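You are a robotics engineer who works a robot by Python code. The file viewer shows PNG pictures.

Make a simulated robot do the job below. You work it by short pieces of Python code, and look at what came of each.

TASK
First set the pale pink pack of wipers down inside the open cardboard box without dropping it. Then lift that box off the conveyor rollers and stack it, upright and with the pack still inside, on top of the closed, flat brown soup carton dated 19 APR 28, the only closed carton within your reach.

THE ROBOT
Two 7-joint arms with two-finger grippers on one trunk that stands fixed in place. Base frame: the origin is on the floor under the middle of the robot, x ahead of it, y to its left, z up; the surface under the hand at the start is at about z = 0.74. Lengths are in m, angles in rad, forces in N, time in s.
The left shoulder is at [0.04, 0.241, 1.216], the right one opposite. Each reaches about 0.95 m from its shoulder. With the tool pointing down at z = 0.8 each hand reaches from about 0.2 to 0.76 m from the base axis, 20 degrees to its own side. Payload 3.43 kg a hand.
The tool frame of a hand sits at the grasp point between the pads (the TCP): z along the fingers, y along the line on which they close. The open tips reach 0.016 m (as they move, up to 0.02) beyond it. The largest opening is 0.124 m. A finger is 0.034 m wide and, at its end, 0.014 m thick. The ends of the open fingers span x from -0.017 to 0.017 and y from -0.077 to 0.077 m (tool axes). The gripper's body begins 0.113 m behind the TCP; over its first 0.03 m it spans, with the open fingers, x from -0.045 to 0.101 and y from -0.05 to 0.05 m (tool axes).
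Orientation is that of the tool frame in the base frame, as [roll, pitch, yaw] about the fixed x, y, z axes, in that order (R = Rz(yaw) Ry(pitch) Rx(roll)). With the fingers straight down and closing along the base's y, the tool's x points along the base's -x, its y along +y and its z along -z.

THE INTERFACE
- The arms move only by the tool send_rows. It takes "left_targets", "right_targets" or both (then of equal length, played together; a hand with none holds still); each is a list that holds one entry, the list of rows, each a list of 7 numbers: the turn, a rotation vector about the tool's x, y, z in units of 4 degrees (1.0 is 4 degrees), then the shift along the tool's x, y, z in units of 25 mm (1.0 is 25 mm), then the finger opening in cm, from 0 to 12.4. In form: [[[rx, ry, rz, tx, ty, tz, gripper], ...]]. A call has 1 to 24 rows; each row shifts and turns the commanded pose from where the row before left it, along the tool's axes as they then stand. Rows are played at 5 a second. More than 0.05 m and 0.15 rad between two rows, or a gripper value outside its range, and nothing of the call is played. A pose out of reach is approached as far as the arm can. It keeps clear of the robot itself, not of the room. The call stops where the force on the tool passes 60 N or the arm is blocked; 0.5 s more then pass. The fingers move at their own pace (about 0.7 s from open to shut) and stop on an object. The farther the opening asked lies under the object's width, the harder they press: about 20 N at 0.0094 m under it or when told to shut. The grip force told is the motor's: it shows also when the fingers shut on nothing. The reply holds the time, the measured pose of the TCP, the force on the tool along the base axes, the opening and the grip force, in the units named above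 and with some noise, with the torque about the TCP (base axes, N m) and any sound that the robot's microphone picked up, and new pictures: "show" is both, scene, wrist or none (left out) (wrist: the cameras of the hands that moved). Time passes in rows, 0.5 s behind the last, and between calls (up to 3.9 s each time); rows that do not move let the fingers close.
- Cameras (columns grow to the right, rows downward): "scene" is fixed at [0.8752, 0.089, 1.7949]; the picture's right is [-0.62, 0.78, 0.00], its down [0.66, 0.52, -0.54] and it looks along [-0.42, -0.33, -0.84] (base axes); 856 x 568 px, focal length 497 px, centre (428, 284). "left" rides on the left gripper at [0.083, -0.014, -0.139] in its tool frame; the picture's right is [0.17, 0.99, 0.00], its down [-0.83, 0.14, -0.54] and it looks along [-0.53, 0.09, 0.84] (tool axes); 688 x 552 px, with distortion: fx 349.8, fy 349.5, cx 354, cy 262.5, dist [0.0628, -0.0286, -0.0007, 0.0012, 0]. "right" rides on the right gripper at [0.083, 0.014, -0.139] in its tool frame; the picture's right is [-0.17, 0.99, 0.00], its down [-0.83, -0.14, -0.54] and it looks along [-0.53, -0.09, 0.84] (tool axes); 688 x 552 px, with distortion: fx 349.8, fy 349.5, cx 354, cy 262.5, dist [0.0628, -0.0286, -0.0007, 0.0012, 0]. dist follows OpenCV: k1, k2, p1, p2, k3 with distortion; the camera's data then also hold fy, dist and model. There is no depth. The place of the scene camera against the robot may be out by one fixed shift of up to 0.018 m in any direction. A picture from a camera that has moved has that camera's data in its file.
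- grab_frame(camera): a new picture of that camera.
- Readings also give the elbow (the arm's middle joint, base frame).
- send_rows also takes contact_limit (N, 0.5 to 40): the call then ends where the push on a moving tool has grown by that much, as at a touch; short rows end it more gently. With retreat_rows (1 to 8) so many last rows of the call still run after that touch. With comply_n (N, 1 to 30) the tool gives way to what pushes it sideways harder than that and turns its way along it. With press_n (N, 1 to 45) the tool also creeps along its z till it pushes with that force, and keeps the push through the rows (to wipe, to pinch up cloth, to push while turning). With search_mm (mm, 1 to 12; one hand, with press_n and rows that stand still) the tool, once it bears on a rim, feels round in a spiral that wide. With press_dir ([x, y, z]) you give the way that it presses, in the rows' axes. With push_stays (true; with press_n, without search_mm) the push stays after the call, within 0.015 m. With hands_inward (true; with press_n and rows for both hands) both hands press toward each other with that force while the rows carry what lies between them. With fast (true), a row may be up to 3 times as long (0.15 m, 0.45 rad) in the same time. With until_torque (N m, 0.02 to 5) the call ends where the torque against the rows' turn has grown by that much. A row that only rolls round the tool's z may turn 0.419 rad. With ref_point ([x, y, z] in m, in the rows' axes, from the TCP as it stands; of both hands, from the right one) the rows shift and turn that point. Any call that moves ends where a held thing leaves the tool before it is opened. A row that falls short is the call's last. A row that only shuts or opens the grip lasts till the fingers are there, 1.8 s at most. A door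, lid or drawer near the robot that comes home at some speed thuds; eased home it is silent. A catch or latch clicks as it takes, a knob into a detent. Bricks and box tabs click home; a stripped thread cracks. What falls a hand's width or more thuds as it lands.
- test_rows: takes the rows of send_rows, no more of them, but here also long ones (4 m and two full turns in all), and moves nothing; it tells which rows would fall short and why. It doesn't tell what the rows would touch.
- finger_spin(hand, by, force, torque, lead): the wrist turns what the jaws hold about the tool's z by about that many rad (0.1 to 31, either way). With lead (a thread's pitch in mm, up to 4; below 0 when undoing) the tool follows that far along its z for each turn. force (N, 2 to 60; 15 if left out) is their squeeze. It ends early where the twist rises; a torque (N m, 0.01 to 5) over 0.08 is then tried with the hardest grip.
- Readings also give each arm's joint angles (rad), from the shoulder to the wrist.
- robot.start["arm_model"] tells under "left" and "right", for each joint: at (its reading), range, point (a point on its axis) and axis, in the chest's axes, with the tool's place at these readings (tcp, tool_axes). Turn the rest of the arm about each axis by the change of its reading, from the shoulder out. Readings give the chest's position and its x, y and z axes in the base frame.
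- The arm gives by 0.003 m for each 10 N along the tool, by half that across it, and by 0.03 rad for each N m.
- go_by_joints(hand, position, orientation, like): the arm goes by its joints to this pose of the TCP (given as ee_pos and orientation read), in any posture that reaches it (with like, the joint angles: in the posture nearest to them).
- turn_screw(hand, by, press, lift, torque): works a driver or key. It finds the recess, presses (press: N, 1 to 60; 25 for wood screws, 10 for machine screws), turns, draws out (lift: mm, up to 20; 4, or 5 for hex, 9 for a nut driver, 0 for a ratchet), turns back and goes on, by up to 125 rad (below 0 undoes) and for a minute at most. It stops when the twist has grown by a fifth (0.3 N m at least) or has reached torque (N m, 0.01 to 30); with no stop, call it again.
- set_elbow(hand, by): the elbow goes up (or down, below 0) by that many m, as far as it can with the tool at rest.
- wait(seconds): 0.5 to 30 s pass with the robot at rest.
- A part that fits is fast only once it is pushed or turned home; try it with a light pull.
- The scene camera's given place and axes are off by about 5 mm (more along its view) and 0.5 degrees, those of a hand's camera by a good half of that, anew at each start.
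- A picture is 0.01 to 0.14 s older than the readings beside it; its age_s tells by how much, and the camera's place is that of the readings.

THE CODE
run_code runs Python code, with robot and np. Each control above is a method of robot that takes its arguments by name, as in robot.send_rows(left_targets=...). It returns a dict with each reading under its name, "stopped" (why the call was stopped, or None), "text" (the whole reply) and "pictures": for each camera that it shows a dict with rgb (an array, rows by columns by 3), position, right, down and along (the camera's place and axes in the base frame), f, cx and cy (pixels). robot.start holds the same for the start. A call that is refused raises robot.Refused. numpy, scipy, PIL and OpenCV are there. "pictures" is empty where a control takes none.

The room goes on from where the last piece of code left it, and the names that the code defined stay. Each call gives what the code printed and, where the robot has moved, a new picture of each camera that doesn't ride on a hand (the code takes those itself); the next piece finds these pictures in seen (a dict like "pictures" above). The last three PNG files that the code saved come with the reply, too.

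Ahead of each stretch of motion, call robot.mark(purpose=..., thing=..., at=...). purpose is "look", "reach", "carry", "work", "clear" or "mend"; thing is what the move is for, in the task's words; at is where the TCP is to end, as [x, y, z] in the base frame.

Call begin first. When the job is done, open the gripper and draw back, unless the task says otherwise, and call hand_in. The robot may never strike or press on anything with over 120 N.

Request:
begin()

```text
The code runs in /workdir/runs/start0.
time: 0.0
left_ee_pos: [0.4831, -0.089, 1.1863]
left_orientation: [3.141, 0.0, 2.653]
left_contact_force: [-0.2, 0.2, 0.2]
left_torque: [-0.01, -0.02, -0.01]
left_finger_gap: 0.1239
left_grasp_force: 0.0
left_joint angles: [1.916, 0.023, -1.417, 1.309, 2.693, -2.272, 1.682]
left_elbow: [0.3834, 0.2183, 1.3456]
right_ee_pos: [0.2513, -0.6102, 1.2094]
right_orientation: [-3.141, 0.0, 3.141]
right_contact_force: [-0.1, -0.1, -0.1]
right_torque: [-0.01, 0.0, -0.01]
right_finger_gap: 0.1242
right_grasp_force: 0.1
right_joint angles: [2.016, 0.089, 1.222, 1.787, 0.305, 2.173, 0.38]
right_elbow: [0.3606, -0.3047, 1.3828]
chest position: [-0.0001, -0.0002, 1.2152]
chest axes: [[1.0, 0.0, 0.0], [0.0, 1.0, 0.0], [0.0, 0.0, 1.0]]
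at 0 s; pictures: scene
```

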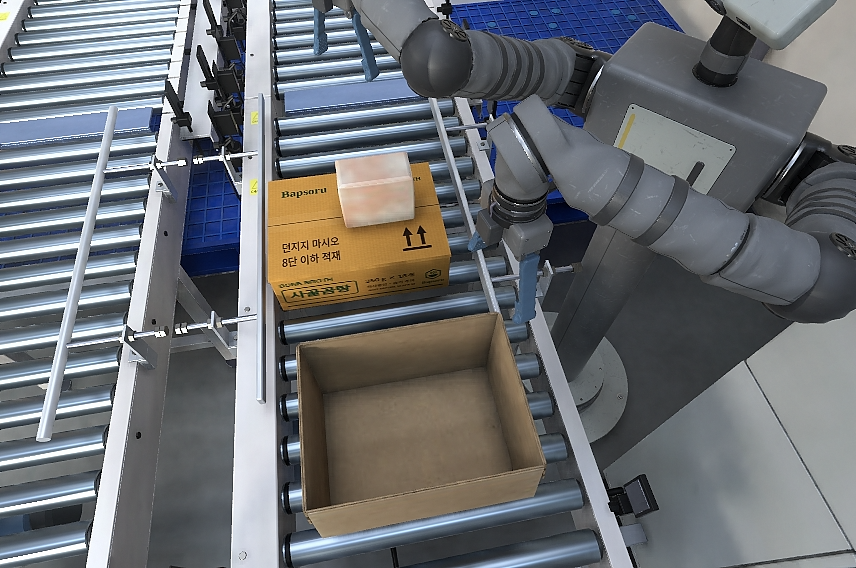

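```python
from PIL import Image
print(robot.start.keys())
print(robot.start['arm_model'])
P={}
for c in ['scene','left','right']:
    r=robot.grab_frame(camera=c)
    p=r['pictures'][c]
    P[c]=p
    print(c,{k:v for k,v in p.items() if k!='rgb'})
    Image.fromarray(p['rgb']).save(c+'0.png')
Image.fromarray(P['scene']['rgb']).resize((1712,1136),Image.LANCZOS).save('scene0.png')
```

```text
dict_keys(['stopped', 'text', 'time', 'left_ee_pos', 'left_orientation', 'left_contact_force', 'left_torque', 'left_finger_gap', 'left_grasp_force', 'left_joint angles', 'left_elbow', 'right_ee_pos', 'right_orientation', 'right_contact_force', 'right_torque', 'right_finger_gap', 'right_grasp_force', 'right_joint angles', 'right_elbow', 'chest position', 'chest axes', 'pictures', 'arm_model'])
{'left': {'at': [1.91567, 0.02321, -1.41703, 1.30935, 2.69269, -2.27155, 1.68267], 'range': [[-1.15192, 2.96706], [-0.40143, 2.56563], [-2.56563, 2.56563], [0.03491, 2.51327], [-2.86234, 2.86234], [-2.86234, 2.86234], [-3.00197, 3.00197]], 'point': [[0.04, 0.1683, 0.0], [0.04, 0.2412, 0.0], [0.1434, 0.2438, 0.0371], [0.3837, 0.2189, 0.1286], [0.4351, 0.1266, 0.1625], [0.4835, -0.088, 0.2154], [0.4835, -0.088, 0.1604]], 'axis': [[0.0, -1.0, 0.0], [-0.3382, 0.0, 0.9411], [-0.9408, -0.0232, -0.3381], [0.3375, -0.153, -0.9288], [-0.2141, 0.9484, -0.2341], [-0.7149, 0.4893, 0.4995], [-0.0005, 0.0007, 1.0]], 'slides': [False, False, False, False, False, False, False], 'tcp': [0.4836, -0.0881, -0.0296], 'tool_axes': [[-0.8832, 0.469, -0.0007], [0.469, 0.8832, -0.0004], [0.0005, -0.0007, -1.0]]}, 'right': {'at': [2.0162, 0.08988, 1.22191, 1.78652, 0.30508, 2.17224, 0.38118], 'range': [[-1.15192, 2.96706], [-0.40143, 2.56563], [-2.56563, 2.56563], [0.03491, 2.51327], [-2.86234, 2.86234], [-2.86234, 2.86234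], [-3.00197, 3.00197]], 'point': [[0.04, -0.1684, 0.0], [0.04, -0.2413, 0.0], [0.1388, -0.2511, 0.0472], [0.3622, -0.3033, 0.1657], [0.3444, -0.4076, 0.1991], [0.2516, -0.6102, 0.2385], [0.2516, -0.6101, 0.1835]], 'axis': [[0.0, -1.0, 0.0], [0.4309, 0.0, -0.9024], [0.8988, -0.0897, 0.4292], [0.3773, -0.3405, -0.8612], [-0.4105, -0.8951, 0.174], [0.3221, -0.8038, -0.5002], [0.0001, 0.0, -1.0]], 'slides': [False, False, False, False, False, False, False], 'tcp': [0.2516, -0.6101, -0.0065], 'tool_axes': [[-1.0, 0.0002, -0.0001], [0.0002, 1.0, 0.0], [0.0001, 0.0, -1.0]]}}
scene {'position': array([0.8752, 0.089 , 1.7949]), 'right': array([-0.6201,  0.7846,  0.    ]), 'down': array([ 0.6604,  0.522 , -0.5398]), 'along': array([-0.4235, -0.3347, -0.8418]), 'f': 497.3, 'cx': 428.0, 'cy': 284.0, 'age_s': 0.048}
left {'position': array([ 0.4029, -0.0613,  1.3259]), 'right': array([3.152e-01, 9.490e-01, 3.000e-04]), 'down': array([ 0.7986, -0.2655,  0.5401]), 'along': array([ 0.5126, -0.17  , -0.8416]), 'f': 349.8, 'cx': 354.0, 'cy': 262.5, 'fy': 349.5, 'dist': array([ 0.0628, -0.0286, -0.0007,  0.0012,  0.    ]), 'model': 'radial', 'age_s': 0.034}
right {'position': array([ 0.1693, -0.5972,  1.3491]), 'right': array([0.1668, 0.986 , 0.    ]), 'down': array([ 0.8305, -0.1405,  0.5391]), 'along': array([ 0.5316, -0.0898, -0.8422]), 'f': 349.8, 'cx': 354.0, 'cy': 262.5, 'fy': 349.5, 'dist': array([ 0.0628, -0.0286, -0.0007,  0.0012,  0.    ]), 'model': 'radial', 'age_s': 0.04}
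at 0 s; pictures: left0.png, right0.png, scene0.png
```

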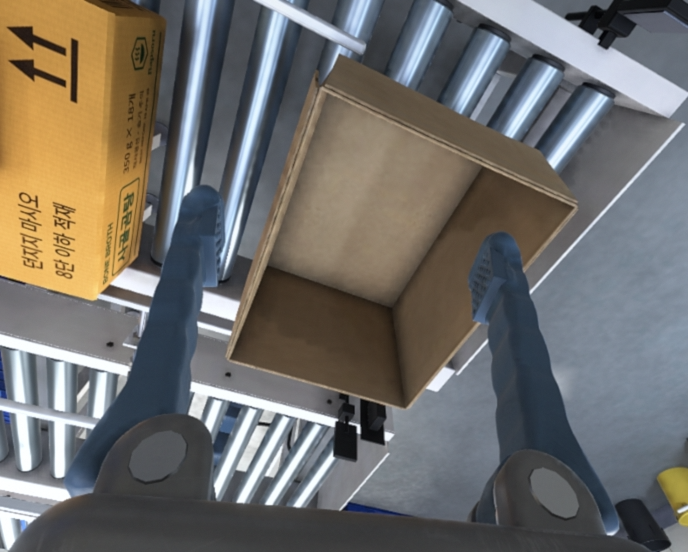

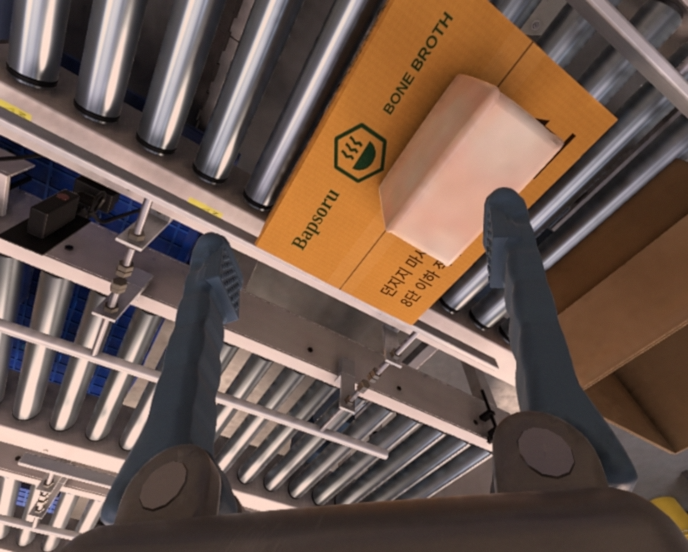

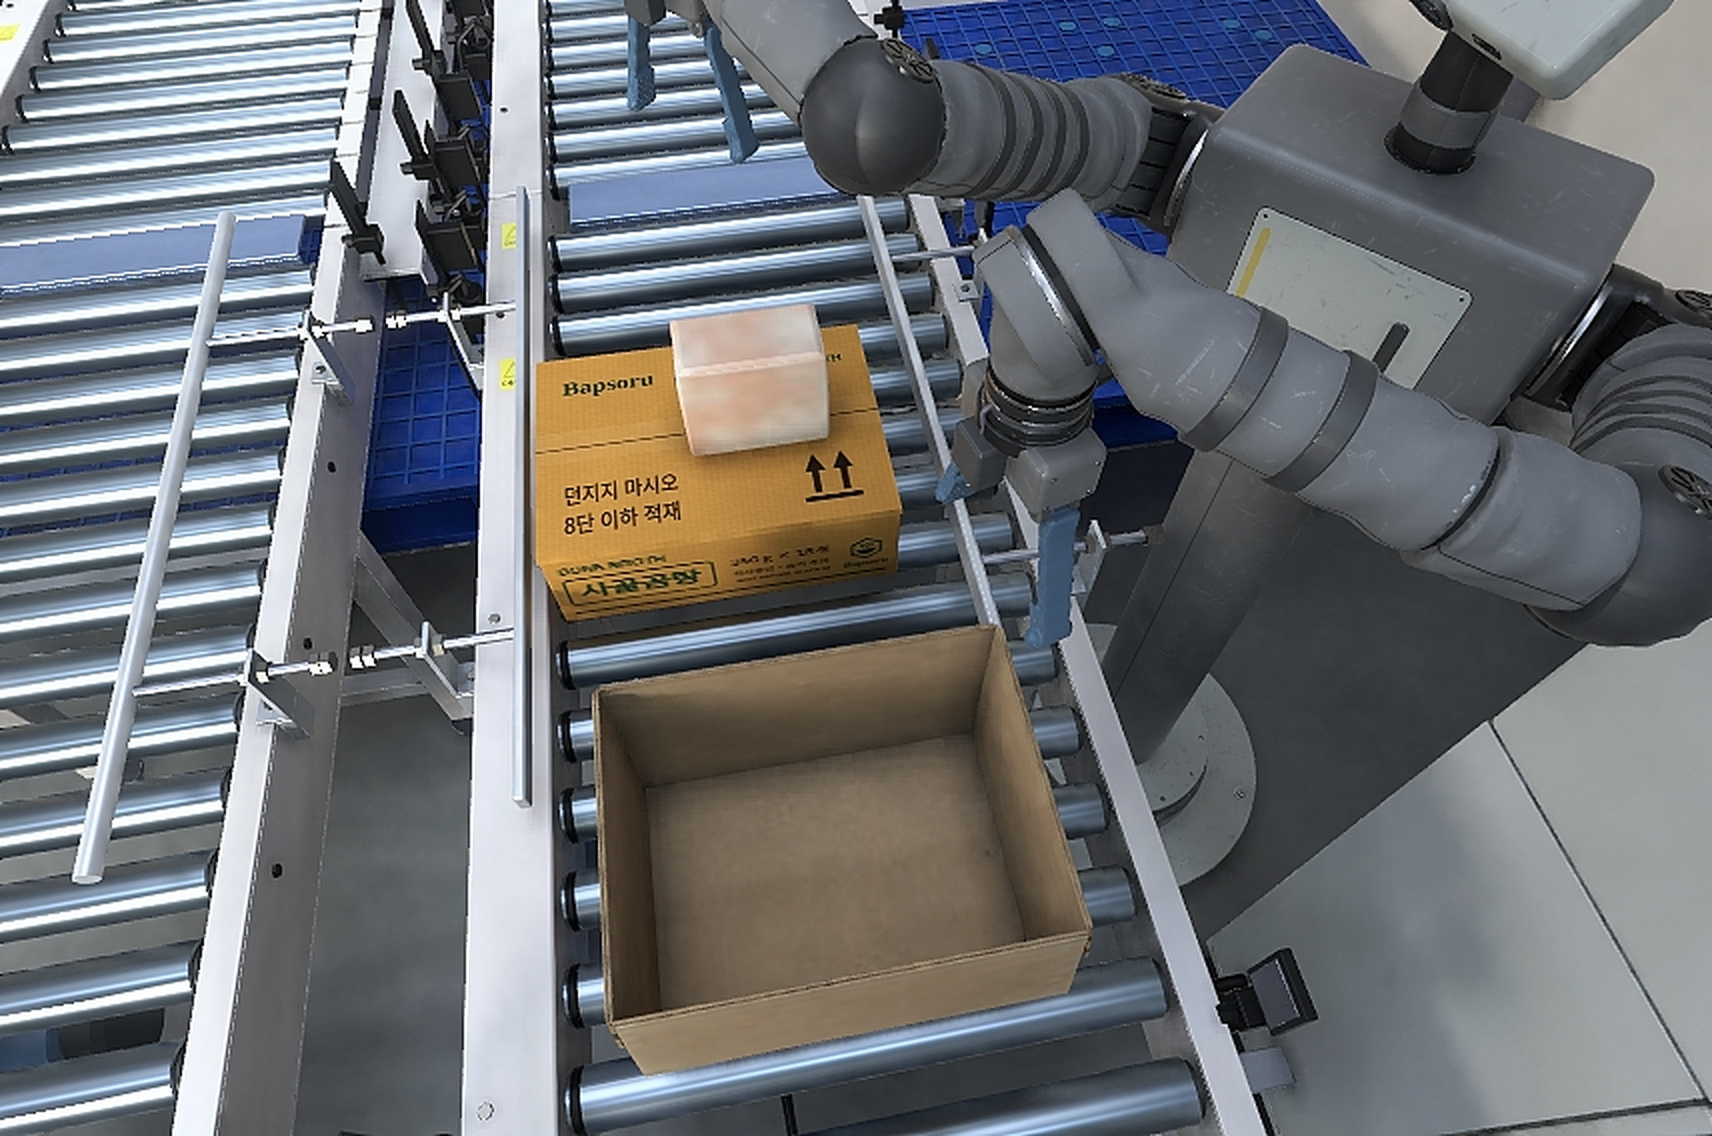

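```python
import cv2
from scipy.spatial.transform import Rotation as Rot
def K(p): return np.array([[p['f'],0,p['cx']],[0,p.get('fy',p['f']),p['cy']],[0,0,1.]])
def Rc(p): return np.array([p['right'],p['down'],p['along']],float).T
def ray(p,u,v):
    d=np.array(p.get('dist',np.zeros(5)),float)
    n=cv2.undistortPoints(np.array([[[u,v]]],float),K(p),d)[0,0]
    r=Rc(p)@np.array([n[0],n[1],1.]); return np.array(p['position'],float),r/np.linalg.norm(r)
def proj(p,X):
    X=np.atleast_2d(np.array(X,float))
    Xc=(X-np.array(p['position']))@Rc(p)
    uv,_=cv2.projectPoints(Xc,np.zeros(3),np.zeros(3),K(p),np.array(p.get('dist',np.zeros(5)),float))
    return uv[:,0]
def tri(obs):
    A=np.zeros((3,3));b=np.zeros(3);rs=[]
    for p,u,v in obs:
        o,d=ray(p,u,v);M=np.eye(3)-np.outer(d,d);A+=M;b+=M@o;rs.append((o,M))
    X=np.linalg.solve(A,b)
    return X,[round(float(np.linalg.norm(M@(X-o))),4) for o,M in rs]
def onz(p,u,v,z):
    o,d=ray(p,u,v);return o+d*(z-o[2])/d[2]
def crop(p,x0,y0,x1,y1,s,name,grid=20):
    im=cv2.resize(p['rgb'][y0:y1,x0:x1],None,fx=s,fy=s,interpolation=cv2.INTER_CUBIC).copy()
    if grid:
      for x in range((x0//grid+1)*grid,x1,grid):
        X=int((x-x0+.5)*s); cv2.line(im,(X,0),(X,8),(255,0,0),1); cv2.putText(im,str(x),(X-12,20),0,.4,(255,0,0),1)
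      for y in range((y0//grid+1)*grid,y1,grid):
        Y=int((y-y0+.5)*s); cv2.line(im,(0,Y),(8,Y),(255,0,0),1); cv2.putText(im,str(y),(10,Y+4),0,.4,(255,0,0),1)
    Image.fromarray(im).save(name)
np.set_printoptions(precision=4,suppress=True)
crop(P['scene'],250,130,480,330,5,'a.png')
crop(P['scene'],280,295,560,555,4,'b.png')
crop(P['right'],240,0,640,340,3,'c.png')
```

```text
at 0 s; pictures: a.png, b.png, c.png
```

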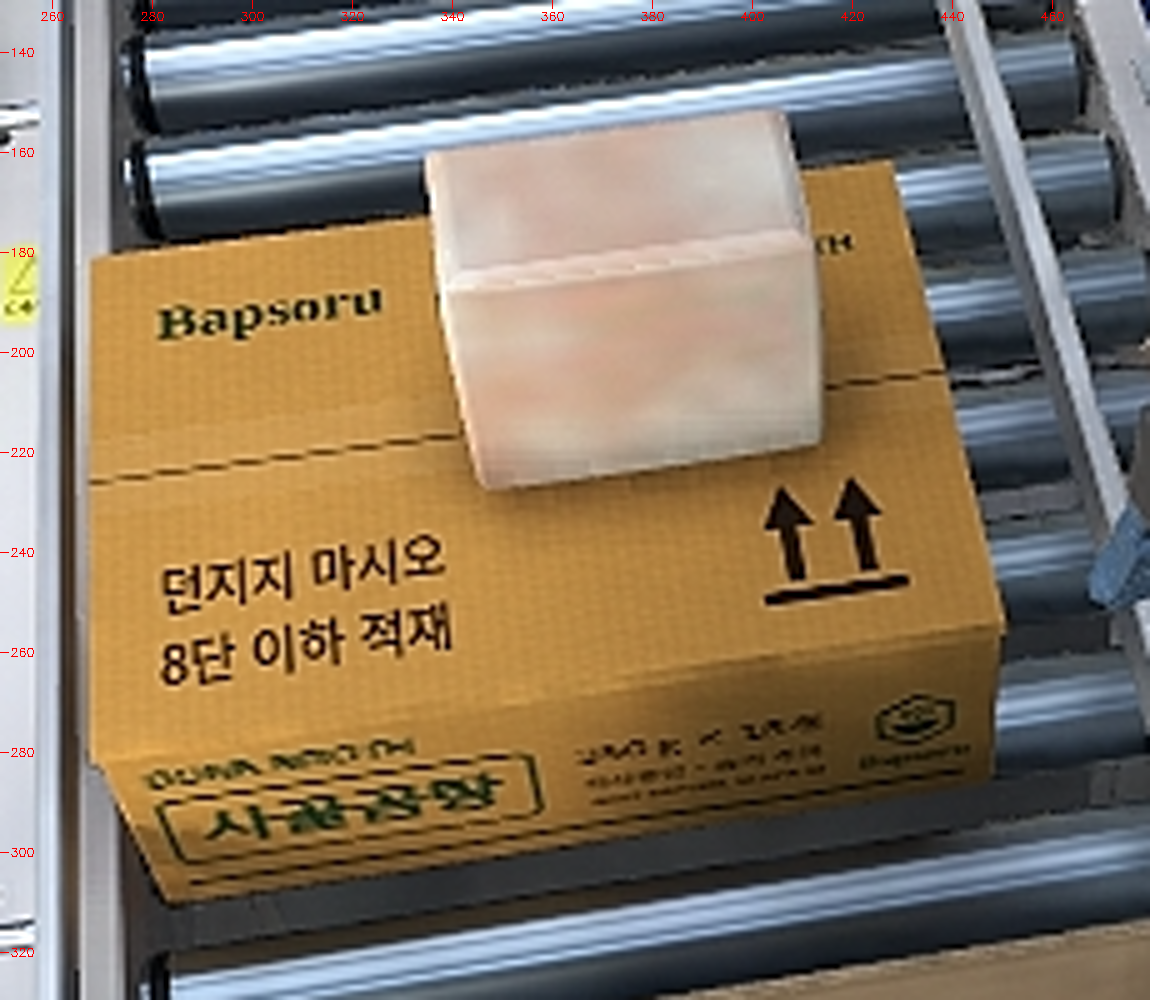

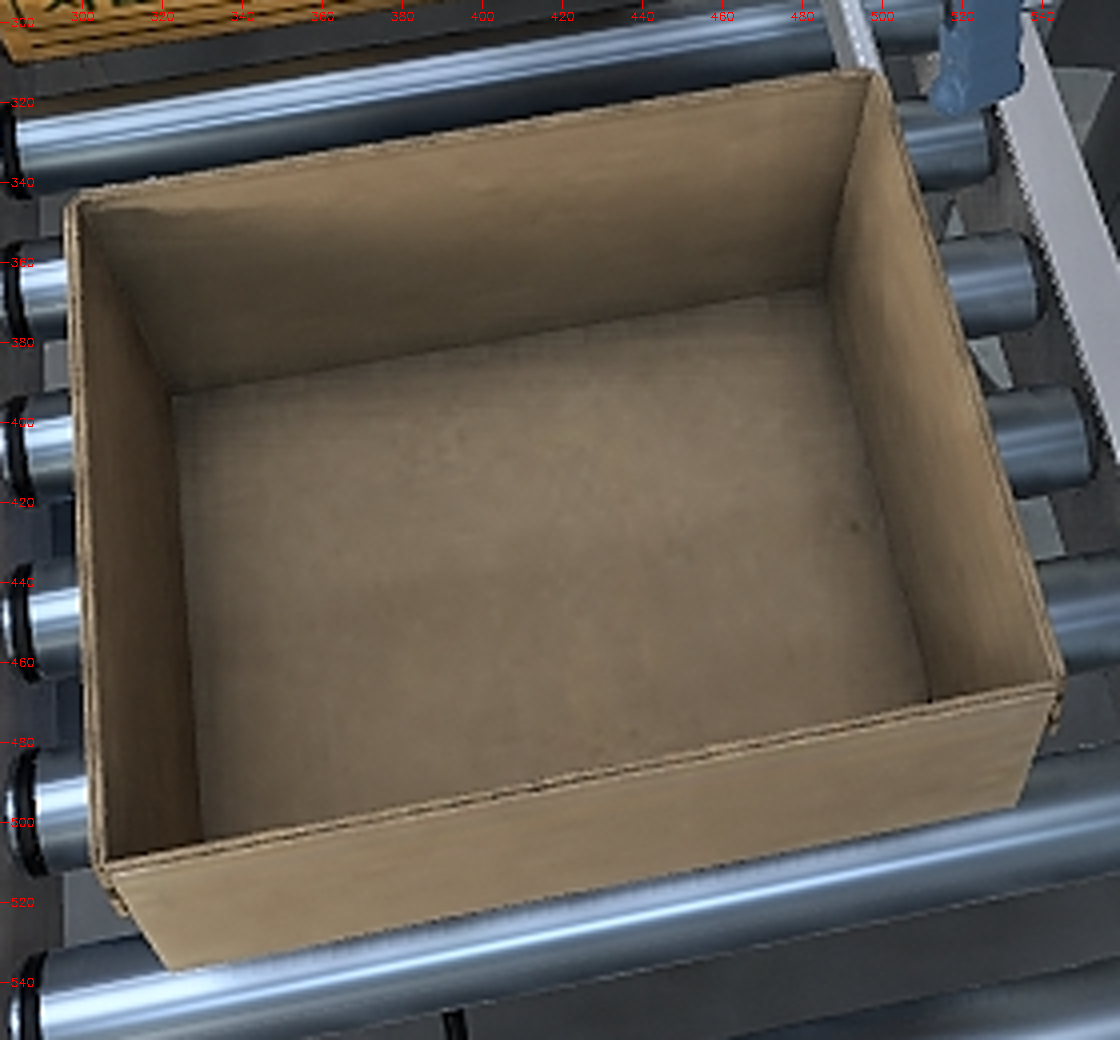

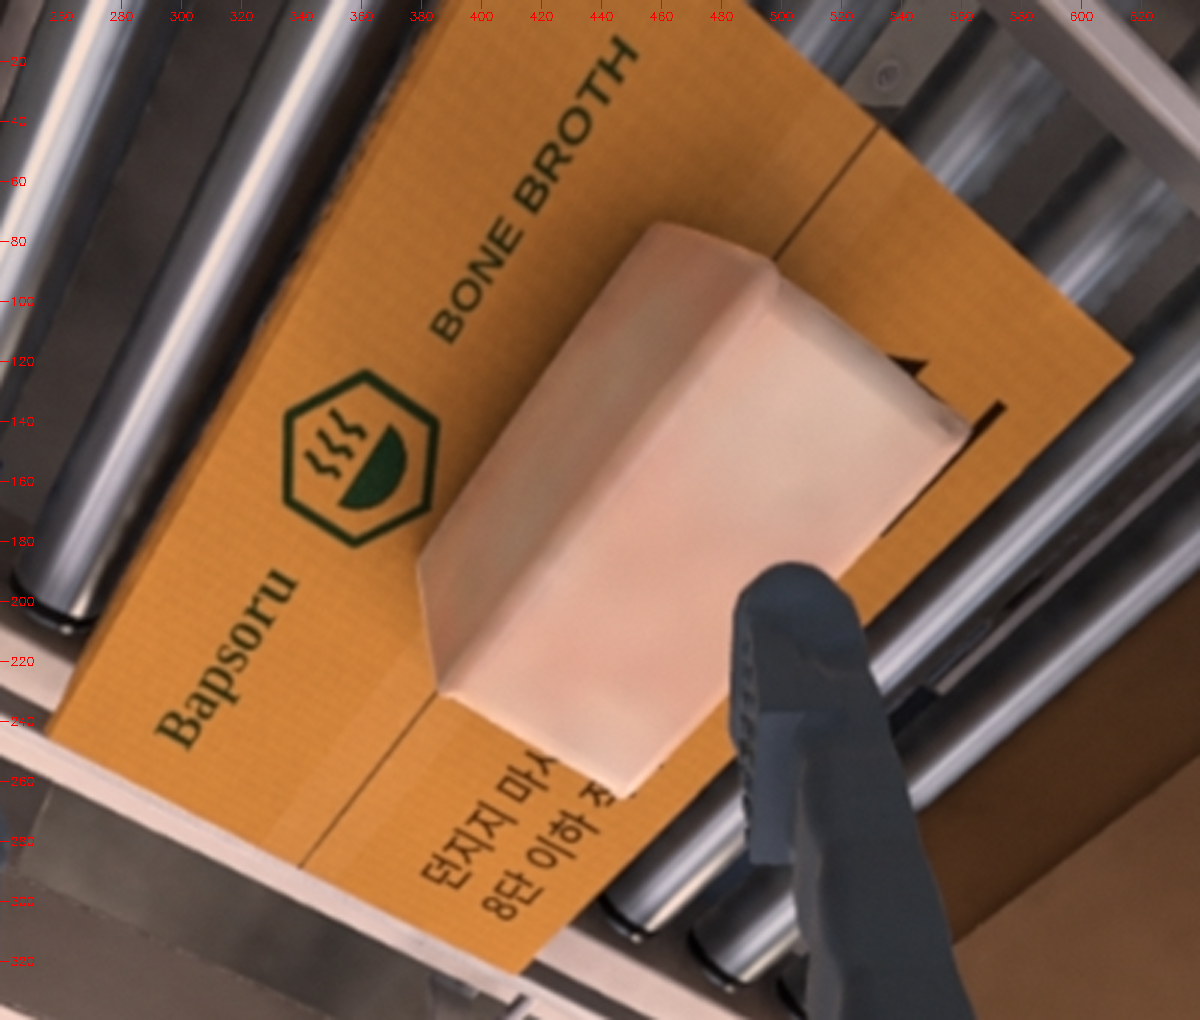

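```python
S,L,Rr=P['scene'],P['left'],P['right']
a=lambda x,y:(S,250+x/5-.5,130+y/5-.5)
b=lambda x,y:(S,280+x/4-.5,295+y/4-.5)
c=lambda x,y:(Rr,240+x/3-.5,y/3-.5)
pts={
'c_far_Baps':[a(91,258),c(48,737)],
'c_far_kor':[a(90,760),c(519,975),(L,94,299)],
'c_near_arrow':[a(1004,622),c(1134,358)],
'seam_far':[a(90,483),c(300,868)],
'seam_near':[a(945,373),c(877,126)],
'p1':[a(427,155),c(440,695)],
'p2':[a(445,285),c(626,800)],
'p3':[a(812,238),c(972,430)],
'p4':[a(783,110),c(778,265)],
'b1':[b(72,198),(L,228,359)],
'b2':[b(105,875),(L,406,407)],
'b3':[b(1062,685),(L,577,206)],
'b4':[b(878,72),(L,321,84)],
}
X={}
for k,o in pts.items():
    X[k],e=tri(o);print(k,X[k],e)
crop(L,200,30,600,430,3,'a.png')
crop(L,0,0,200,330,3,'b.png')
```

```text
c_far_Baps [ 0.4164 -0.7972  0.8651] [0.0002, 0.0002]
c_far_kor [ 0.6194 -0.5671  0.8707] [0.007, 0.0023, 0.0082]
c_near_arrow [ 0.315  -0.2884  0.8725] [0.0002, 0.0002]
seam_far [ 0.5192 -0.681   0.871 ] [0.0005, 0.0005]
seam_near [ 0.212  -0.4017  0.8728] [0.0005, 0.0005]
p1 [ 0.3506 -0.5918  1.007 ] [0.0004, 0.0004]
p2 [ 0.4053 -0.5271  1.0112] [0.0004, 0.0004]
p3 [ 0.2858 -0.421   1.0109] [0.0003, 0.0003]
p4 [ 0.2299 -0.4822  1.0092] [0.0016, 0.0016]
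b1 [ 0.7108 -0.3456  0.9794] [0.0047, 0.0047]
b2 [ 0.9005 -0.1333  0.9755] [0.0065, 0.0065]
b3 [0.6198 0.1167 0.9787] [0.0047, 0.0047]
b4 [ 0.4281 -0.097   0.9712] [0.0041, 0.0041]
at 0 s; pictures: a.png, b.png
```

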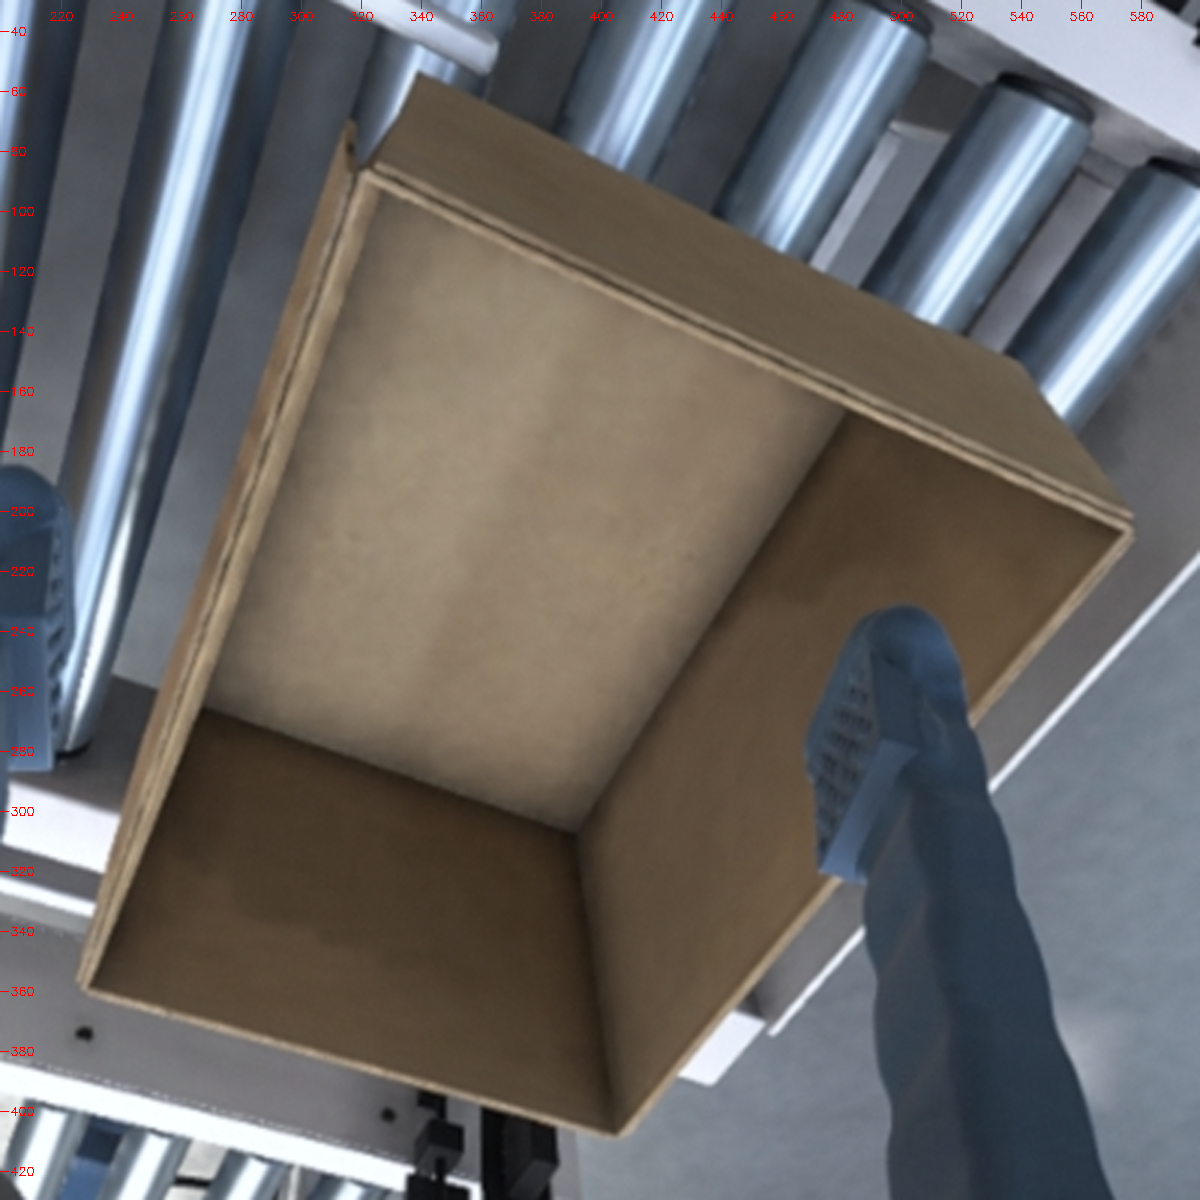

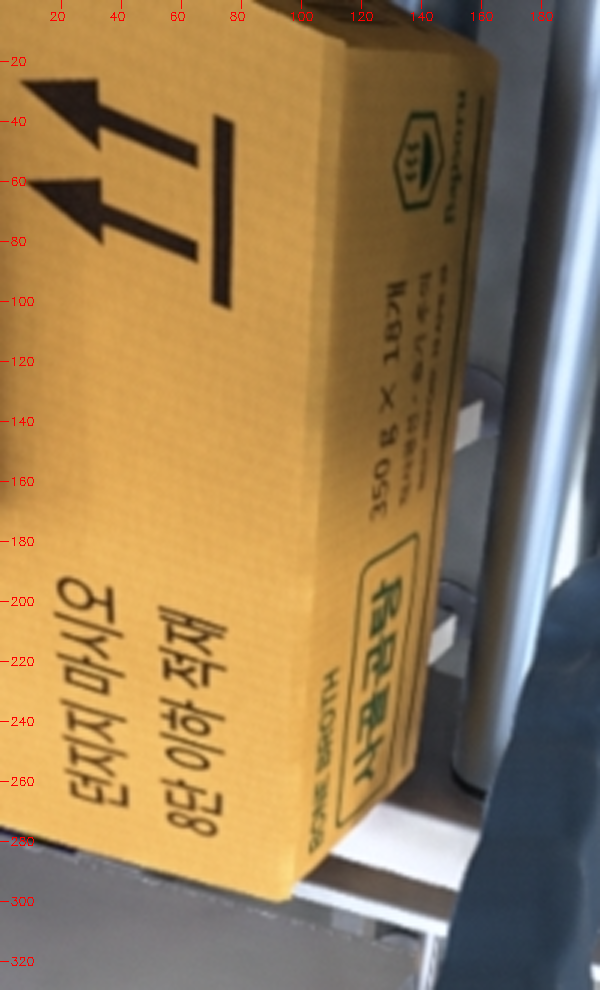

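```python
from scipy.optimize import least_squares
la=lambda x,y:(L,200+x/3-.5,30+y/3-.5)
lb=lambda x,y:(L,x/3-.5,y/3-.5)
pts.update({
'c_far_kor':[a(90,760),c(519,975),lb(288,900)],
'c_near_arrow':[a(1004,622),c(1134,358),lb(345,43)],
'arL':[a(783,482),lb(27,182)],'arR':[a(851,477),lb(20,83)],
'barL':[a(765,600),lb(222,306)],'barR':[a(908,579),lb(225,118),c(1003,404)],
'b1':[b(74,200),la(86,985)],
'b2':[b(105,870),la(620,1132)],
'b3':[b(1058,685),la(1129,527)],
'b4':[b(874,75),la(366,175)],
'f1':[b(172,397),la(203,707)],
'cb_far':[a(168,902),lb(415,768)],
'cb_near':[a(992,778),lb(498,62)],
})
def adj(p,x):
    q=dict(p);R=Rot.from_rotvec(x[3:]).as_matrix()@Rc(p)
    q['position']=np.array(p['position'])+x[:3];q['right'],q['down'],q['along']=R.T;return q
cams=[S,L,Rr]
def ci(p): return [i for i,q in enumerate(cams) if q is p][0]
keys=list(pts)
X0=np.array([tri(pts[k])[0] for k in keys])
def res(x):
    cs=[adj(cams[i],x[6*i:6*i+6]) for i in range(3)];Xs=x[18:].reshape(-1,3);r=[]
    for k,Xk in zip(keys,Xs):
        for p,u,v in pts[k]: r+=list((proj(cs[ci(p)],Xk)[0]-[u,v])/(1.5 if k[0]=='p' else .7))
    r+=list(x[:3]/.011)+list(x[3:6]/.009)
    for i in (1,2): r+=list(x[6*i:6*i+3]/.003)+list(x[6*i+3:6*i+6]/.005)
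    return np.array(r)
sol=least_squares(res,np.r_[np.zeros(18),X0.ravel()])
print(sol.cost,sol.x[:18].reshape(3,6))
X=dict(zip(keys,sol.x[18:].reshape(-1,3)))
for k in keys: print(k,X[k])
dS=sol.x[:6].copy()
S2,L2,R2=[adj(cams[i],sol.x[6*i:6*i+6]) for i in range(3)]
def seg(p,q):
    d=X[q]-X[p];print(p,q,round(np.linalg.norm(d[:2]),4),round(np.degrees(np.arctan2(d[1],d[0])),1))
X['c_near_B']=onz(S2,*a(892,160)[1:],X['c_near_arrow'][2])
for s in [('b4','b1'),('b3','b2'),('b1','b2'),('b4','b3'),('p4','p1'),('p3','p2'),('p1','p2'),('p4','p3'),('c_near_arrow','c_far_kor'),('seam_near','seam_far'),('c_far_Baps','c_far_kor'),('c_near_B','c_near_arrow')]: seg(*s)
print(X['c_near_B'])
```

```text
7.436993985505391 [[-0.0027 -0.0083 -0.0056 -0.0027  0.0027 -0.0061]
 [ 0.0011  0.0009  0.0001  0.0011 -0.0016  0.0035]
 [-0.0009 -0.0003  0.0003 -0.0004  0.0003  0.0002]]
c_far_Baps [ 0.4112 -0.7944  0.8739]
c_far_kor [ 0.6177 -0.5664  0.8742]
c_near_arrow [ 0.3136 -0.2901  0.8748]
seam_far [ 0.5131 -0.6807  0.8785]
seam_near [ 0.2101 -0.4042  0.8786]
p1 [ 0.347  -0.5925  1.0125]
p2 [ 0.4013 -0.5287  1.016 ]
p3 [ 0.2832 -0.4235  1.0152]
p4 [ 0.2271 -0.4833  1.014 ]
b1 [ 0.7071 -0.343   0.9855]
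b2 [ 0.8925 -0.1347  0.9848]
b3 [0.6174 0.1103 0.985 ]
b4 [ 0.4326 -0.0989  0.9827]
arL [ 0.3144 -0.4206  0.8825]
arR [ 0.2894 -0.4004  0.8806]
barL [ 0.3688 -0.3875  0.8768]
barR [ 0.3204 -0.3417  0.8792]
f1 [ 0.7089 -0.3387  0.7504]
cb_far [ 0.6151 -0.5652  0.7444]
cb_near [ 0.3152 -0.293   0.7507]
b4 b1 0.3673 -41.6
b3 b2 0.3683 -41.7
b1 b2 0.2788 48.3
b4 b3 0.2791 48.5
p4 p1 0.1622 -42.3
p3 p2 0.1582 -41.7
p1 p2 0.0838 49.6
p4 p3 0.0821 46.8
c_near_arrow c_far_kor 0.4108 -42.3
seam_near seam_far 0.4102 -42.4
c_far_Baps c_far_kor 0.3077 47.8
c_near_B c_near_arrow 0.3071 47.8
[ 0.1072 -0.5175  0.8748]
at 0 s; pictures: none, as the robot has not moved
```

```python
print('flap',tri([(L2,)+la(1020,362)[1:],(S2,)+b(1053,737)[1:]]))
def uv(deg):
    t=np.radians(deg);return np.array([np.cos(t),np.sin(t),0]),np.array([-np.sin(t),np.cos(t),0])
Z=np.array([0,0,1.])
def Rdown(deg,tilt=0):
    u,v=uv(deg);R=np.array([-u,v,-Z]).T
    return R@Rot.from_rotvec([0,-np.radians(tilt),0]).as_matrix()   # tilt>0: fingers point toward +u
def pose(r,h): return np.array(r[h+'_ee_pos'],float),Rot.from_euler('xyz',r[h+'_orientation']).as_matrix()
def torows(p,R,poses):
    rows=[]
    for q,Q,g in poses:
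        rows.append([float(x) for x in list(np.degrees(Rot.from_matrix(R.T@Q).as_rotvec())/4)+list(R.T@(q-p)/.025)+[g]]);p,R=q,Q
    return rows
ub,vb=uv(-41.65)
BC=np.mean([X[k] for k in ['b1','b2','b3','b4']],0)
CC=np.mean([X[k] for k in ['c_far_Baps','c_far_kor','c_near_arrow','c_near_B']],0)
PC=np.mean([X[k] for k in ['p1','p2','p3','p4']],0)
print(BC,CC,PC,Rdown(-42,25)[:,2])
f=tri([(L2,)+la(1020,362)[1:],(S2,)+b(1053,737)[1:]])[0]-BC;print(f@ub,f@vb,f[2])
r=robot.start
at=lambda p,z:np.array([p[0],p[1],z])
for off,tl,tr in [(0.10,20,0),(0.08,25,0),(0.05,30,0)]:
    gl=-off*ub+.14*vb;gr=off*ub-.14*vb
    RL=Rdown(-41.65,tl);RR=Rdown(-41.65,tr);R0=Rdown(-42)
    W=np.array([.60,.17,1.12])
    rp=[(at(PC,1.07),R0,12),(at(PC,.98),R0,12),(at(PC,1.13),R0,12),(at(BC,1.13),R0,12),(at(BC,.85),R0,12),(at(BC,1.04),R0,12),(at(BC+gr,1.04),RR,5),(at(BC+gr,.955),RR,5),(at(BC+gr,1.13),RR,1),(at((BC+CC)/2+gr,1.13),RR,1),(at(CC+gr,1.13),RR,1),(at(CC+gr,1.085),RR,1),(at(CC+gr,1.18),RR,5)]
    lp=[(W,RL,5)]*6+[(at(BC+gl,1.04),RL,5),(at(BC+gl,.955),RL,5),(at(BC+gl,1.13),RL,1),(at((BC+CC)/2+gl,1.13),RL,1),(at(CC+gl,1.13),RL,1),(at(CC+gl,1.085),RL,1),(at(CC+gl,1.085)-RL[:,2]*.1,RL,5)]
    t=robot.test_rows(left_targets=[torows(*pose(r,'left'),lp)],right_targets=[torows(*pose(r,'right'),rp)])
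    print(off,tl,t['text'])
```

```text
flap (array([0.5989, 0.1255, 0.8638]), [0.0011, 0.0011])
[ 0.6624 -0.1166  0.9845] [ 0.3624 -0.5421  0.8744] [ 0.3146 -0.507   1.0144] [ 0.3141 -0.2828 -0.9063]
-0.20833023400807343 0.13866308147850995 -0.12072376882890723
0.1 20 left hand would fall short: row 11, 12, 13 (row 11: the arm would meet the other arm; short by 0.24 m and 0.0 rad; no clear posture reaches the last pose from here)
right hand would fall short: row 4, 5, 6, 7, 8, 9, 10, 12 (row 4: joint 2, 6 at its end (1 is at the shoulder); short by 0.397 m and 0.0 rad; another posture of the arm reaches the last pose)
0.08 25 left hand would fall short: row 11, 12, 13 (row 11: the arm would meet the other arm; short by 0.254 m and 0.0 rad; no clear posture reaches the last pose from here)
right hand would fall short: row 4, 5, 6, 7, 8, 9, 10, 12 (row 4: joint 2, 6 at its end (1 is at the shoulder); short by 0.397 m and 0.0 rad; another posture of the arm reaches the last pose)
0.05 30 left hand would fall short: row 11, 12, 13 (row 11: the arm would meet the other arm; short by 0.248 m and 0.0 rad; no clear posture reaches the last pose from here)
right hand would fall short: row 4, 5, 6, 7, 8, 9, 10, 12 (row 4: joint 2, 6 at its end (1 is at the shoulder); short by 0.397 m and 0.0 rad; another posture of the arm reaches the last pose)
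at 0 s; pictures: scene
```

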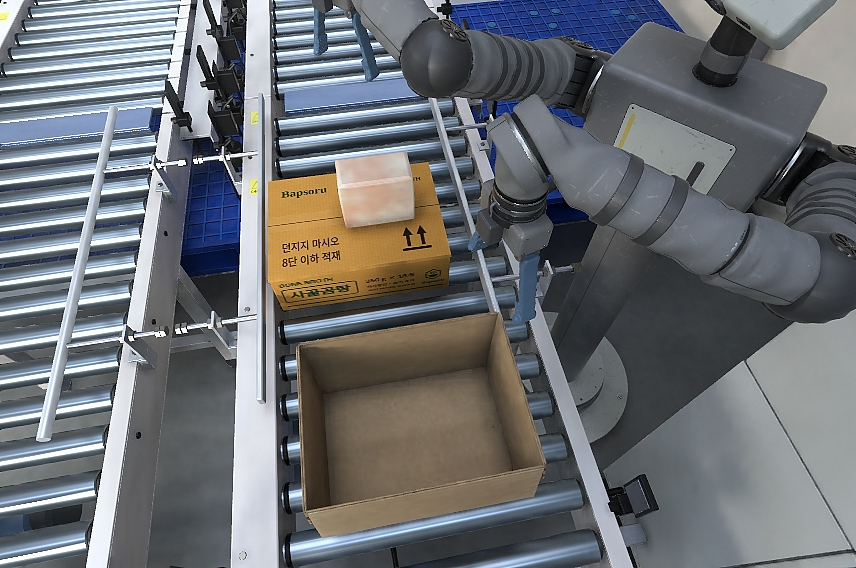

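```python
AM=robot.start['arm_model'];CH=np.array(robot.start['chest position'])
def fk(h,q,full=False):
    m=AM[h];R=np.eye(3);t=np.zeros(3);ps=[];ax=[]
    for i in range(7):
        p=R@np.array(m['point'][i])+t;a_=R@np.array(m['axis'][i]);a_/=np.linalg.norm(a_);ps.append(p+CH);ax.append(a_)
        Q=cv2.Rodrigues(a_*(q[i]-m['at'][i]))[0];R=Q@R;t=Q@(t-p)+p
    p=R@np.array(m['tcp'])+t+CH;T=R@np.array(m['tool_axes']).T
    return (p,T,np.array(ps),np.array(ax)) if full else (p,T)
def ik(h,p,R,q0,it=60,null=0.0):
    q=np.array(q0,float);rg=np.array(AM[h]['range'])
    for k in range(it):
        c_,T,ps,ax=fk(h,q,True)
        e=np.r_[p-c_,.3*Rot.from_matrix(R@T.T).as_rotvec()]
        if np.linalg.norm(e)<2e-4 and (null==0 or k>10): break
        J=np.r_[np.cross(ax,c_-ps).T,.3*ax.T]
        free=np.ones(7,bool)
        for _ in range(3):
            Jf=J*free;Ji=Jf.T@np.linalg.inv(Jf@Jf.T+1e-4*np.eye(6));dq=Ji@e
            if null and k<10:
                s=(q-rg.mean(1))/(rg[:,1]-rg[:,0])*2
                dq+=free*((np.eye(7)-Ji@Jf)@(-null*s**3))
            bad=((q+dq<rg[:,0]+.03)&(dq<0)&(q<rg[:,0]+.031))|((q+dq>rg[:,1]-.03)&(dq>0)&(q>rg[:,1]-.031))
            if not (bad&free).any():break
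            free&=~bad
        dq*=min(1,.3/(np.abs(dq).max()+1e-9));q=np.clip(q+dq,rg[:,0]+.03,rg[:,1]-.03)
    return q,np.linalg.norm(e)
for h in AM:
    q=r[h+'_joint angles'];p,T,ps,ax=fk(h,q,True);print(h,p,np.linalg.norm(ps[3]-ps[1]),np.linalg.norm(ps[5]-ps[3]),np.linalg.norm(p-ps[5]))
def follow(h,q,poses,n=6,null=.1,pr=True):
    p,R=fk(h,q)
    for P_,Q,*_ in poses:
        w=Rot.from_matrix(R.T@Q).as_rotvec();em=0
        for s in np.linspace(0,1,n+1)[1:]:
            q,e=ik(h,p+(P_-p)*s,R@Rot.from_rotvec(w*s).as_matrix(),q,null=null);em=max(em,e)
        p,R=P_,Q
        if pr: print(P_,np.round(q,2),round(em,4),'elbow',np.round(fk(h,q,True)[2][3],3))
    return q
off,tl=.1,20
gl=-off*ub+.14*vb;gr=off*ub-.14*vb;RL=Rdown(-41.65,tl)
rp=[(at(PC,1.07),R0,12),(at(PC,.98),R0,12),(at(PC,1.13),R0,12),(at(BC,1.13),R0,12),(at(BC,.85),R0,12),(at(BC,1.04),R0,12),(at(BC+gr,1.04),RR,5),(at(BC+gr,.955),RR,5),(at(BC+gr,1.13),RR,1),(at((BC+CC)/2+gr,1.13),RR,1),(at(CC+gr,1.13),RR,1),(at(CC+gr,1.085),RR,1),(at(CC+gr,1.18),RR,5)]
lp=[(W,RL,5)]*6+[(at(BC+gl,1.04),RL,5),(at(BC+gl,.955),RL,5),(at(BC+gl,1.13),RL,1),(at((BC+CC)/2+gl,1.13),RL,1),(at(CC+gl,1.13),RL,1),(at(CC+gl,1.085),RL,1),(at(CC+gl,1.085)-RL[:,2]*.1,RL,5)]
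follow('right',r['right_joint angles'],rp);print()
follow('left',r['left_joint angles'],lp[5:])
```

```text
left [ 0.4835 -0.0883  1.1858] 0.3676478476902139 0.33418840347864504 0.2450000408133139
right [ 0.2518 -0.61    1.2087] 0.3675776513688308 0.3342451343783571 0.24500002039901114
[ 0.3146 -0.507   1.07  ] [ 1.73 -0.24  1.41  2.13  0.65  2.04  1.28] 0.0 elbow [ 0.398 -0.185  1.279]
[ 0.3146 -0.507   0.98  ] [ 1.65 -0.24  1.61  2.17  0.94  1.82  1.37] 0.0 elbow [ 0.402 -0.185  1.244]
[ 0.3146 -0.507   1.13  ] [ 1.94 -0.25  1.42  2.06  0.5   1.96  1.39] 0.0 elbow [ 0.376 -0.179  1.351]
[ 0.6624 -0.1166  1.13  ] [ 1.62 -0.37  0.76  0.55  1.03  2.83  2.57] 0.0974 elbow [ 0.387 -0.128  1.255]
[ 0.6624 -0.1166  0.85  ] [ 0.93 -0.37  0.32  0.98  1.79  2.33  2.97] 0.0299 elbow [ 0.334 -0.118  1.033]
[ 0.6624 -0.1166  1.04  ] [ 1.31 -0.37  0.43  0.82  1.29  2.83  2.56] 0.0255 elbow [ 0.382 -0.121  1.154]
[ 0.6441 -0.2876  1.04  ] [ 1.32 -0.37  0.85  1.21  0.83  2.79  2.  ] 0.0274 elbow [ 0.384 -0.13   1.147]
[ 0.6441 -0.2876  0.955 ] [ 1.16 -0.37  0.83  1.24  1.16  2.53  2.26] 0.0 elbow [ 0.369 -0.13   1.095]
[ 0.6441 -0.2876  1.13  ] [ 1.56 -0.37  1.02  1.09  0.58  2.83  1.95] 0.0036 elbow [ 0.391 -0.133  1.23 ]
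[ 0.4941 -0.5004  1.13  ] [ 1.8  -0.22  1.43  1.54  0.57  2.21  1.74] 0.0027 elbow [ 0.393 -0.19   1.303]
[ 0.3441 -0.7132  1.13  ] [1.96 0.3  1.47 1.36 0.55 1.99 1.52] 0.0 elbow [ 0.354 -0.38   1.346]
[ 0.3441 -0.7132  1.085 ] [1.87 0.3  1.52 1.41 0.66 1.92 1.53] 0.0 elbow [ 0.364 -0.38   1.319]
[ 0.3441 -0.7132  1.18  ] [2.05 0.31 1.44 1.27 0.43 2.07 1.53] 0.0 elbow [ 0.339 -0.383  1.376]

[0.6  0.17 1.12] [ 1.67  0.74 -1.34  1.67  2.18 -1.84  0.8 ] 0.0 elbow [0.328 0.467 1.251]
[0.6807 0.0545 1.04  ] [ 1.5   0.37 -1.28  1.3   1.91 -1.76  0.71] 0.0 elbow [0.392 0.345 1.198]
[0.6807 0.0545 0.955 ] [ 1.31  0.36 -1.22  1.31  1.73 -1.68  0.66] 0.0 elbow [0.384 0.343 1.136]
[0.6807 0.0545 1.13  ] [ 1.63  0.33 -1.22  1.21  2.06 -1.93  0.77] 0.0 elbow [0.395 0.331 1.246]
[ 0.5307 -0.1583  1.13  ] [ 1.77  0.02 -1.41  1.44  2.09 -1.8   1.27] 0.0 elbow [0.398 0.217 1.294]
[ 0.3808 -0.371   1.13  ] [ 2.   -0.37 -1.52  1.21  2.06 -1.54  1.54] 0.1072 elbow [0.339 0.079 1.355]
[ 0.3808 -0.371   1.085 ] [ 1.88 -0.37 -1.55  1.29  1.96 -1.54  1.57] 0.1042 elbow [0.355 0.079 1.315]
[ 0.3552 -0.3483  1.179 ] [ 2.17 -0.37 -1.52  1.23  2.24 -1.54  1.52] 0.0895 elbow [0.311 0.079 1.404]
at 0 s; pictures: none, as the robot has not moved
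```

```python
rng=np.random.default_rng(0)
def sols(h,p,R,n=40):
    rg=np.array(AM[h]['range']);out=[]
    for i in range(n):
        q,e=ik(h,p,R,rng.uniform(rg[:,0],rg[:,1]),it=50)
        if e<5e-4: out.append(q)
    return out
for z in (1.13,.85):
    ss=sols('right',at(BC,z),R0,80)
    print(z)
    for q in sorted(ss,key=lambda q:(q[5]>0,q[2])): print(np.round(q,2),np.round(fk('right',q,True)[2][3],2))
```

```text
1.13
[ 2.06  0.17 -2.16  0.92  2.83 -1.84  1.89] [ 0.37 -0.28  1.37]
[ 2.06  0.17 -2.16  0.92  2.83 -1.84  1.89] [ 0.37 -0.28  1.37]
[ 2.04  0.18 -2.1   0.92  2.79 -1.87  1.92] [ 0.37 -0.28  1.37]
[ 2.01  0.2  -2.03  0.92  2.74 -1.91  1.96] [ 0.38 -0.29  1.36]
[ 1.9   0.24 -1.76  0.92  2.6  -2.07  2.1 ] [ 0.39 -0.3   1.33]
[ 1.84  0.24 -1.6   0.92  2.52 -2.18  2.18] [ 0.39 -0.3   1.31]
[ 1.81  0.24 -1.54  0.92  2.5  -2.23  2.22] [ 0.39 -0.3   1.3 ]
[ 1.78  0.24 -1.48  0.92  2.47 -2.28  2.25] [ 0.39 -0.3   1.29]
[ 1.69  0.22 -1.26  0.92  2.41 -2.46  2.38] [ 0.4  -0.29  1.27]
[ 1.57  0.16 -0.94  0.92  2.42 -2.83  2.65] [ 0.41 -0.28  1.23]
[ 2.18  0.05 -2.54  0.92 -1.03  1.68 -2.48] [ 0.35 -0.24  1.4 ]
[ 2.17  0.08 -2.48  0.92 -1.1   1.7  -2.46] [ 0.36 -0.25  1.4 ]
[ 2.15  0.1  -2.41  0.92 -1.18  1.72 -2.45] [ 0.36 -0.26  1.4 ]
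[ 2.13  0.11 -2.37  0.92 -1.23  1.74 -2.44] [ 0.36 -0.26  1.39]
[ 2.06  0.17 -2.15  0.92 -1.49  1.85 -2.41] [ 0.37 -0.28  1.37]
[ 2.02  0.19 -2.06  0.92 -1.59  1.89 -2.41] [ 0.37 -0.29  1.36]
[ 1.88  0.24 -1.7   0.92 -2.02  2.11 -2.46] [ 0.39 -0.3   1.32]
[ 1.85  0.24 -1.64  0.92 -2.1   2.16 -2.48] [ 0.39 -0.3   1.31]
0.85
[ 1.77  0.07 -2.54  0.98  2.7  -1.15  1.6 ] [ 0.4  -0.25  1.26]
[ 1.76  0.07 -2.53  0.98  2.7  -1.15  1.6 ] [ 0.4  -0.25  1.26]
[ 1.75  0.1  -2.47  0.98  2.63 -1.18  1.63] [ 0.4  -0.26  1.26]
[ 1.47  0.26 -1.77  0.98  2.09 -1.59  1.92] [ 0.4  -0.31  1.17]
[ 1.32  0.27 -1.43  0.98  1.89 -1.8   2.  ] [ 0.39 -0.31  1.13]
[ 1.07  0.15 -0.84  0.98  1.56 -2.18  2.06] [ 0.37 -0.27  1.06]
[ 1.05  0.13 -0.77  0.98  1.51 -2.22  2.06] [ 0.37 -0.27  1.05]
[ 0.96  0.02 -0.49  0.98  1.3  -2.36  2.02] [ 0.36 -0.23  1.03]
[ 0.95 -0.01 -0.43  0.98  1.26 -2.38  2.  ] [ 0.35 -0.23  1.03]
[ 0.9  -0.22  0.    0.98  0.79 -2.43  1.79] [ 0.34 -0.16  1.02]
[ 0.9  -0.23  0.02  0.98  0.77 -2.43  1.78] [ 0.34 -0.16  1.02]
[ 0.91 -0.25  0.07  0.98  0.7  -2.42  1.74] [ 0.34 -0.15  1.02]
[ 0.91 -0.26  0.09  0.98  0.67 -2.41  1.73] [ 0.34 -0.15  1.02]
[ 0.91 -0.3   0.17  0.98  0.56 -2.39  1.66] [ 0.34 -0.14  1.02]
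[ 0.92 -0.32  0.22  0.98  0.51 -2.37  1.63] [ 0.34 -0.13  1.03]
[ 0.92 -0.33  0.22  0.98  0.5  -2.37  1.63] [ 0.34 -0.13  1.03]
[ 0.92 -0.34  0.25  0.98  0.46 -2.36  1.61] [ 0.33 -0.13  1.03]
[ 1.77  0.07 -2.54  0.98 -1.07  1.15 -2.17] [ 0.4  -0.25  1.26]
[ 1.76  0.07 -2.53  0.98 -1.08  1.15 -2.17] [ 0.4  -0.25  1.26]
[ 1.57  0.23 -2.    0.98 -1.74  1.45 -2.12] [ 0.4 -0.3  1.2]
[ 1.55  0.24 -1.94  0.98 -1.8   1.48 -2.13] [ 0.4 -0.3  1.2]
[ 1.46  0.27 -1.74  0.98 -2.03  1.6  -2.16] [ 0.4  -0.31  1.17]
[ 1.41  0.27 -1.65  0.98 -2.13  1.66 -2.19] [ 0.4  -0.31  1.16]
[ 1.3   0.27 -1.4   0.98 -2.41  1.82 -2.28] [ 0.39 -0.31  1.12]
[ 1.25  0.25 -1.29  0.98 -2.54  1.89 -2.33] [ 0.39 -0.3   1.11]
[ 1.25  0.25 -1.27  0.98 -2.56  1.9  -2.34] [ 0.39 -0.3   1.11]
[ 1.23  0.25 -1.25  0.98 -2.59  1.92 -2.35] [ 0.39 -0.3   1.1 ]
[ 1.18  0.23 -1.12  0.98 -2.75  2.   -2.42] [ 0.38 -0.3   1.09]
[ 1.18  0.23 -1.11  0.98 -2.76  2.01 -2.43] [ 0.38 -0.3   1.09]
[ 1.15  0.21 -1.05  0.98 -2.83  2.05 -2.46] [ 0.38 -0.29  1.08]
[ 0.99  0.06 -0.59  0.98  2.83  2.31 -2.8 ] [ 0.36 -0.25  1.04]
[ 0.95  0.   -0.45  0.98  2.63  2.37 -2.92] [ 0.36 -0.23  1.03]
[ 0.94 -0.03 -0.38  0.98  2.53  2.4  -2.97] [ 0.35 -0.22  1.02]
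[ 0.93 -0.37  0.31  0.98  1.79  2.34  2.97] [ 0.33 -0.12  1.03]
[ 0.93 -0.37  0.31  0.98  1.79  2.33  2.97] [ 0.33 -0.12  1.03]
[ 0.93 -0.37  0.31  0.98  1.79  2.33  2.97] [ 0.33 -0.12  1.03]
[ 0.93 -0.37  0.31  0.98  1.79  2.33  2.97] [ 0.33 -0.12  1.03]
[ 0.93 -0.37  0.32  0.98  1.79  2.33  2.97] [ 0.33 -0.12  1.03]
at 0 s; pictures: none, as the robot has not moved
```

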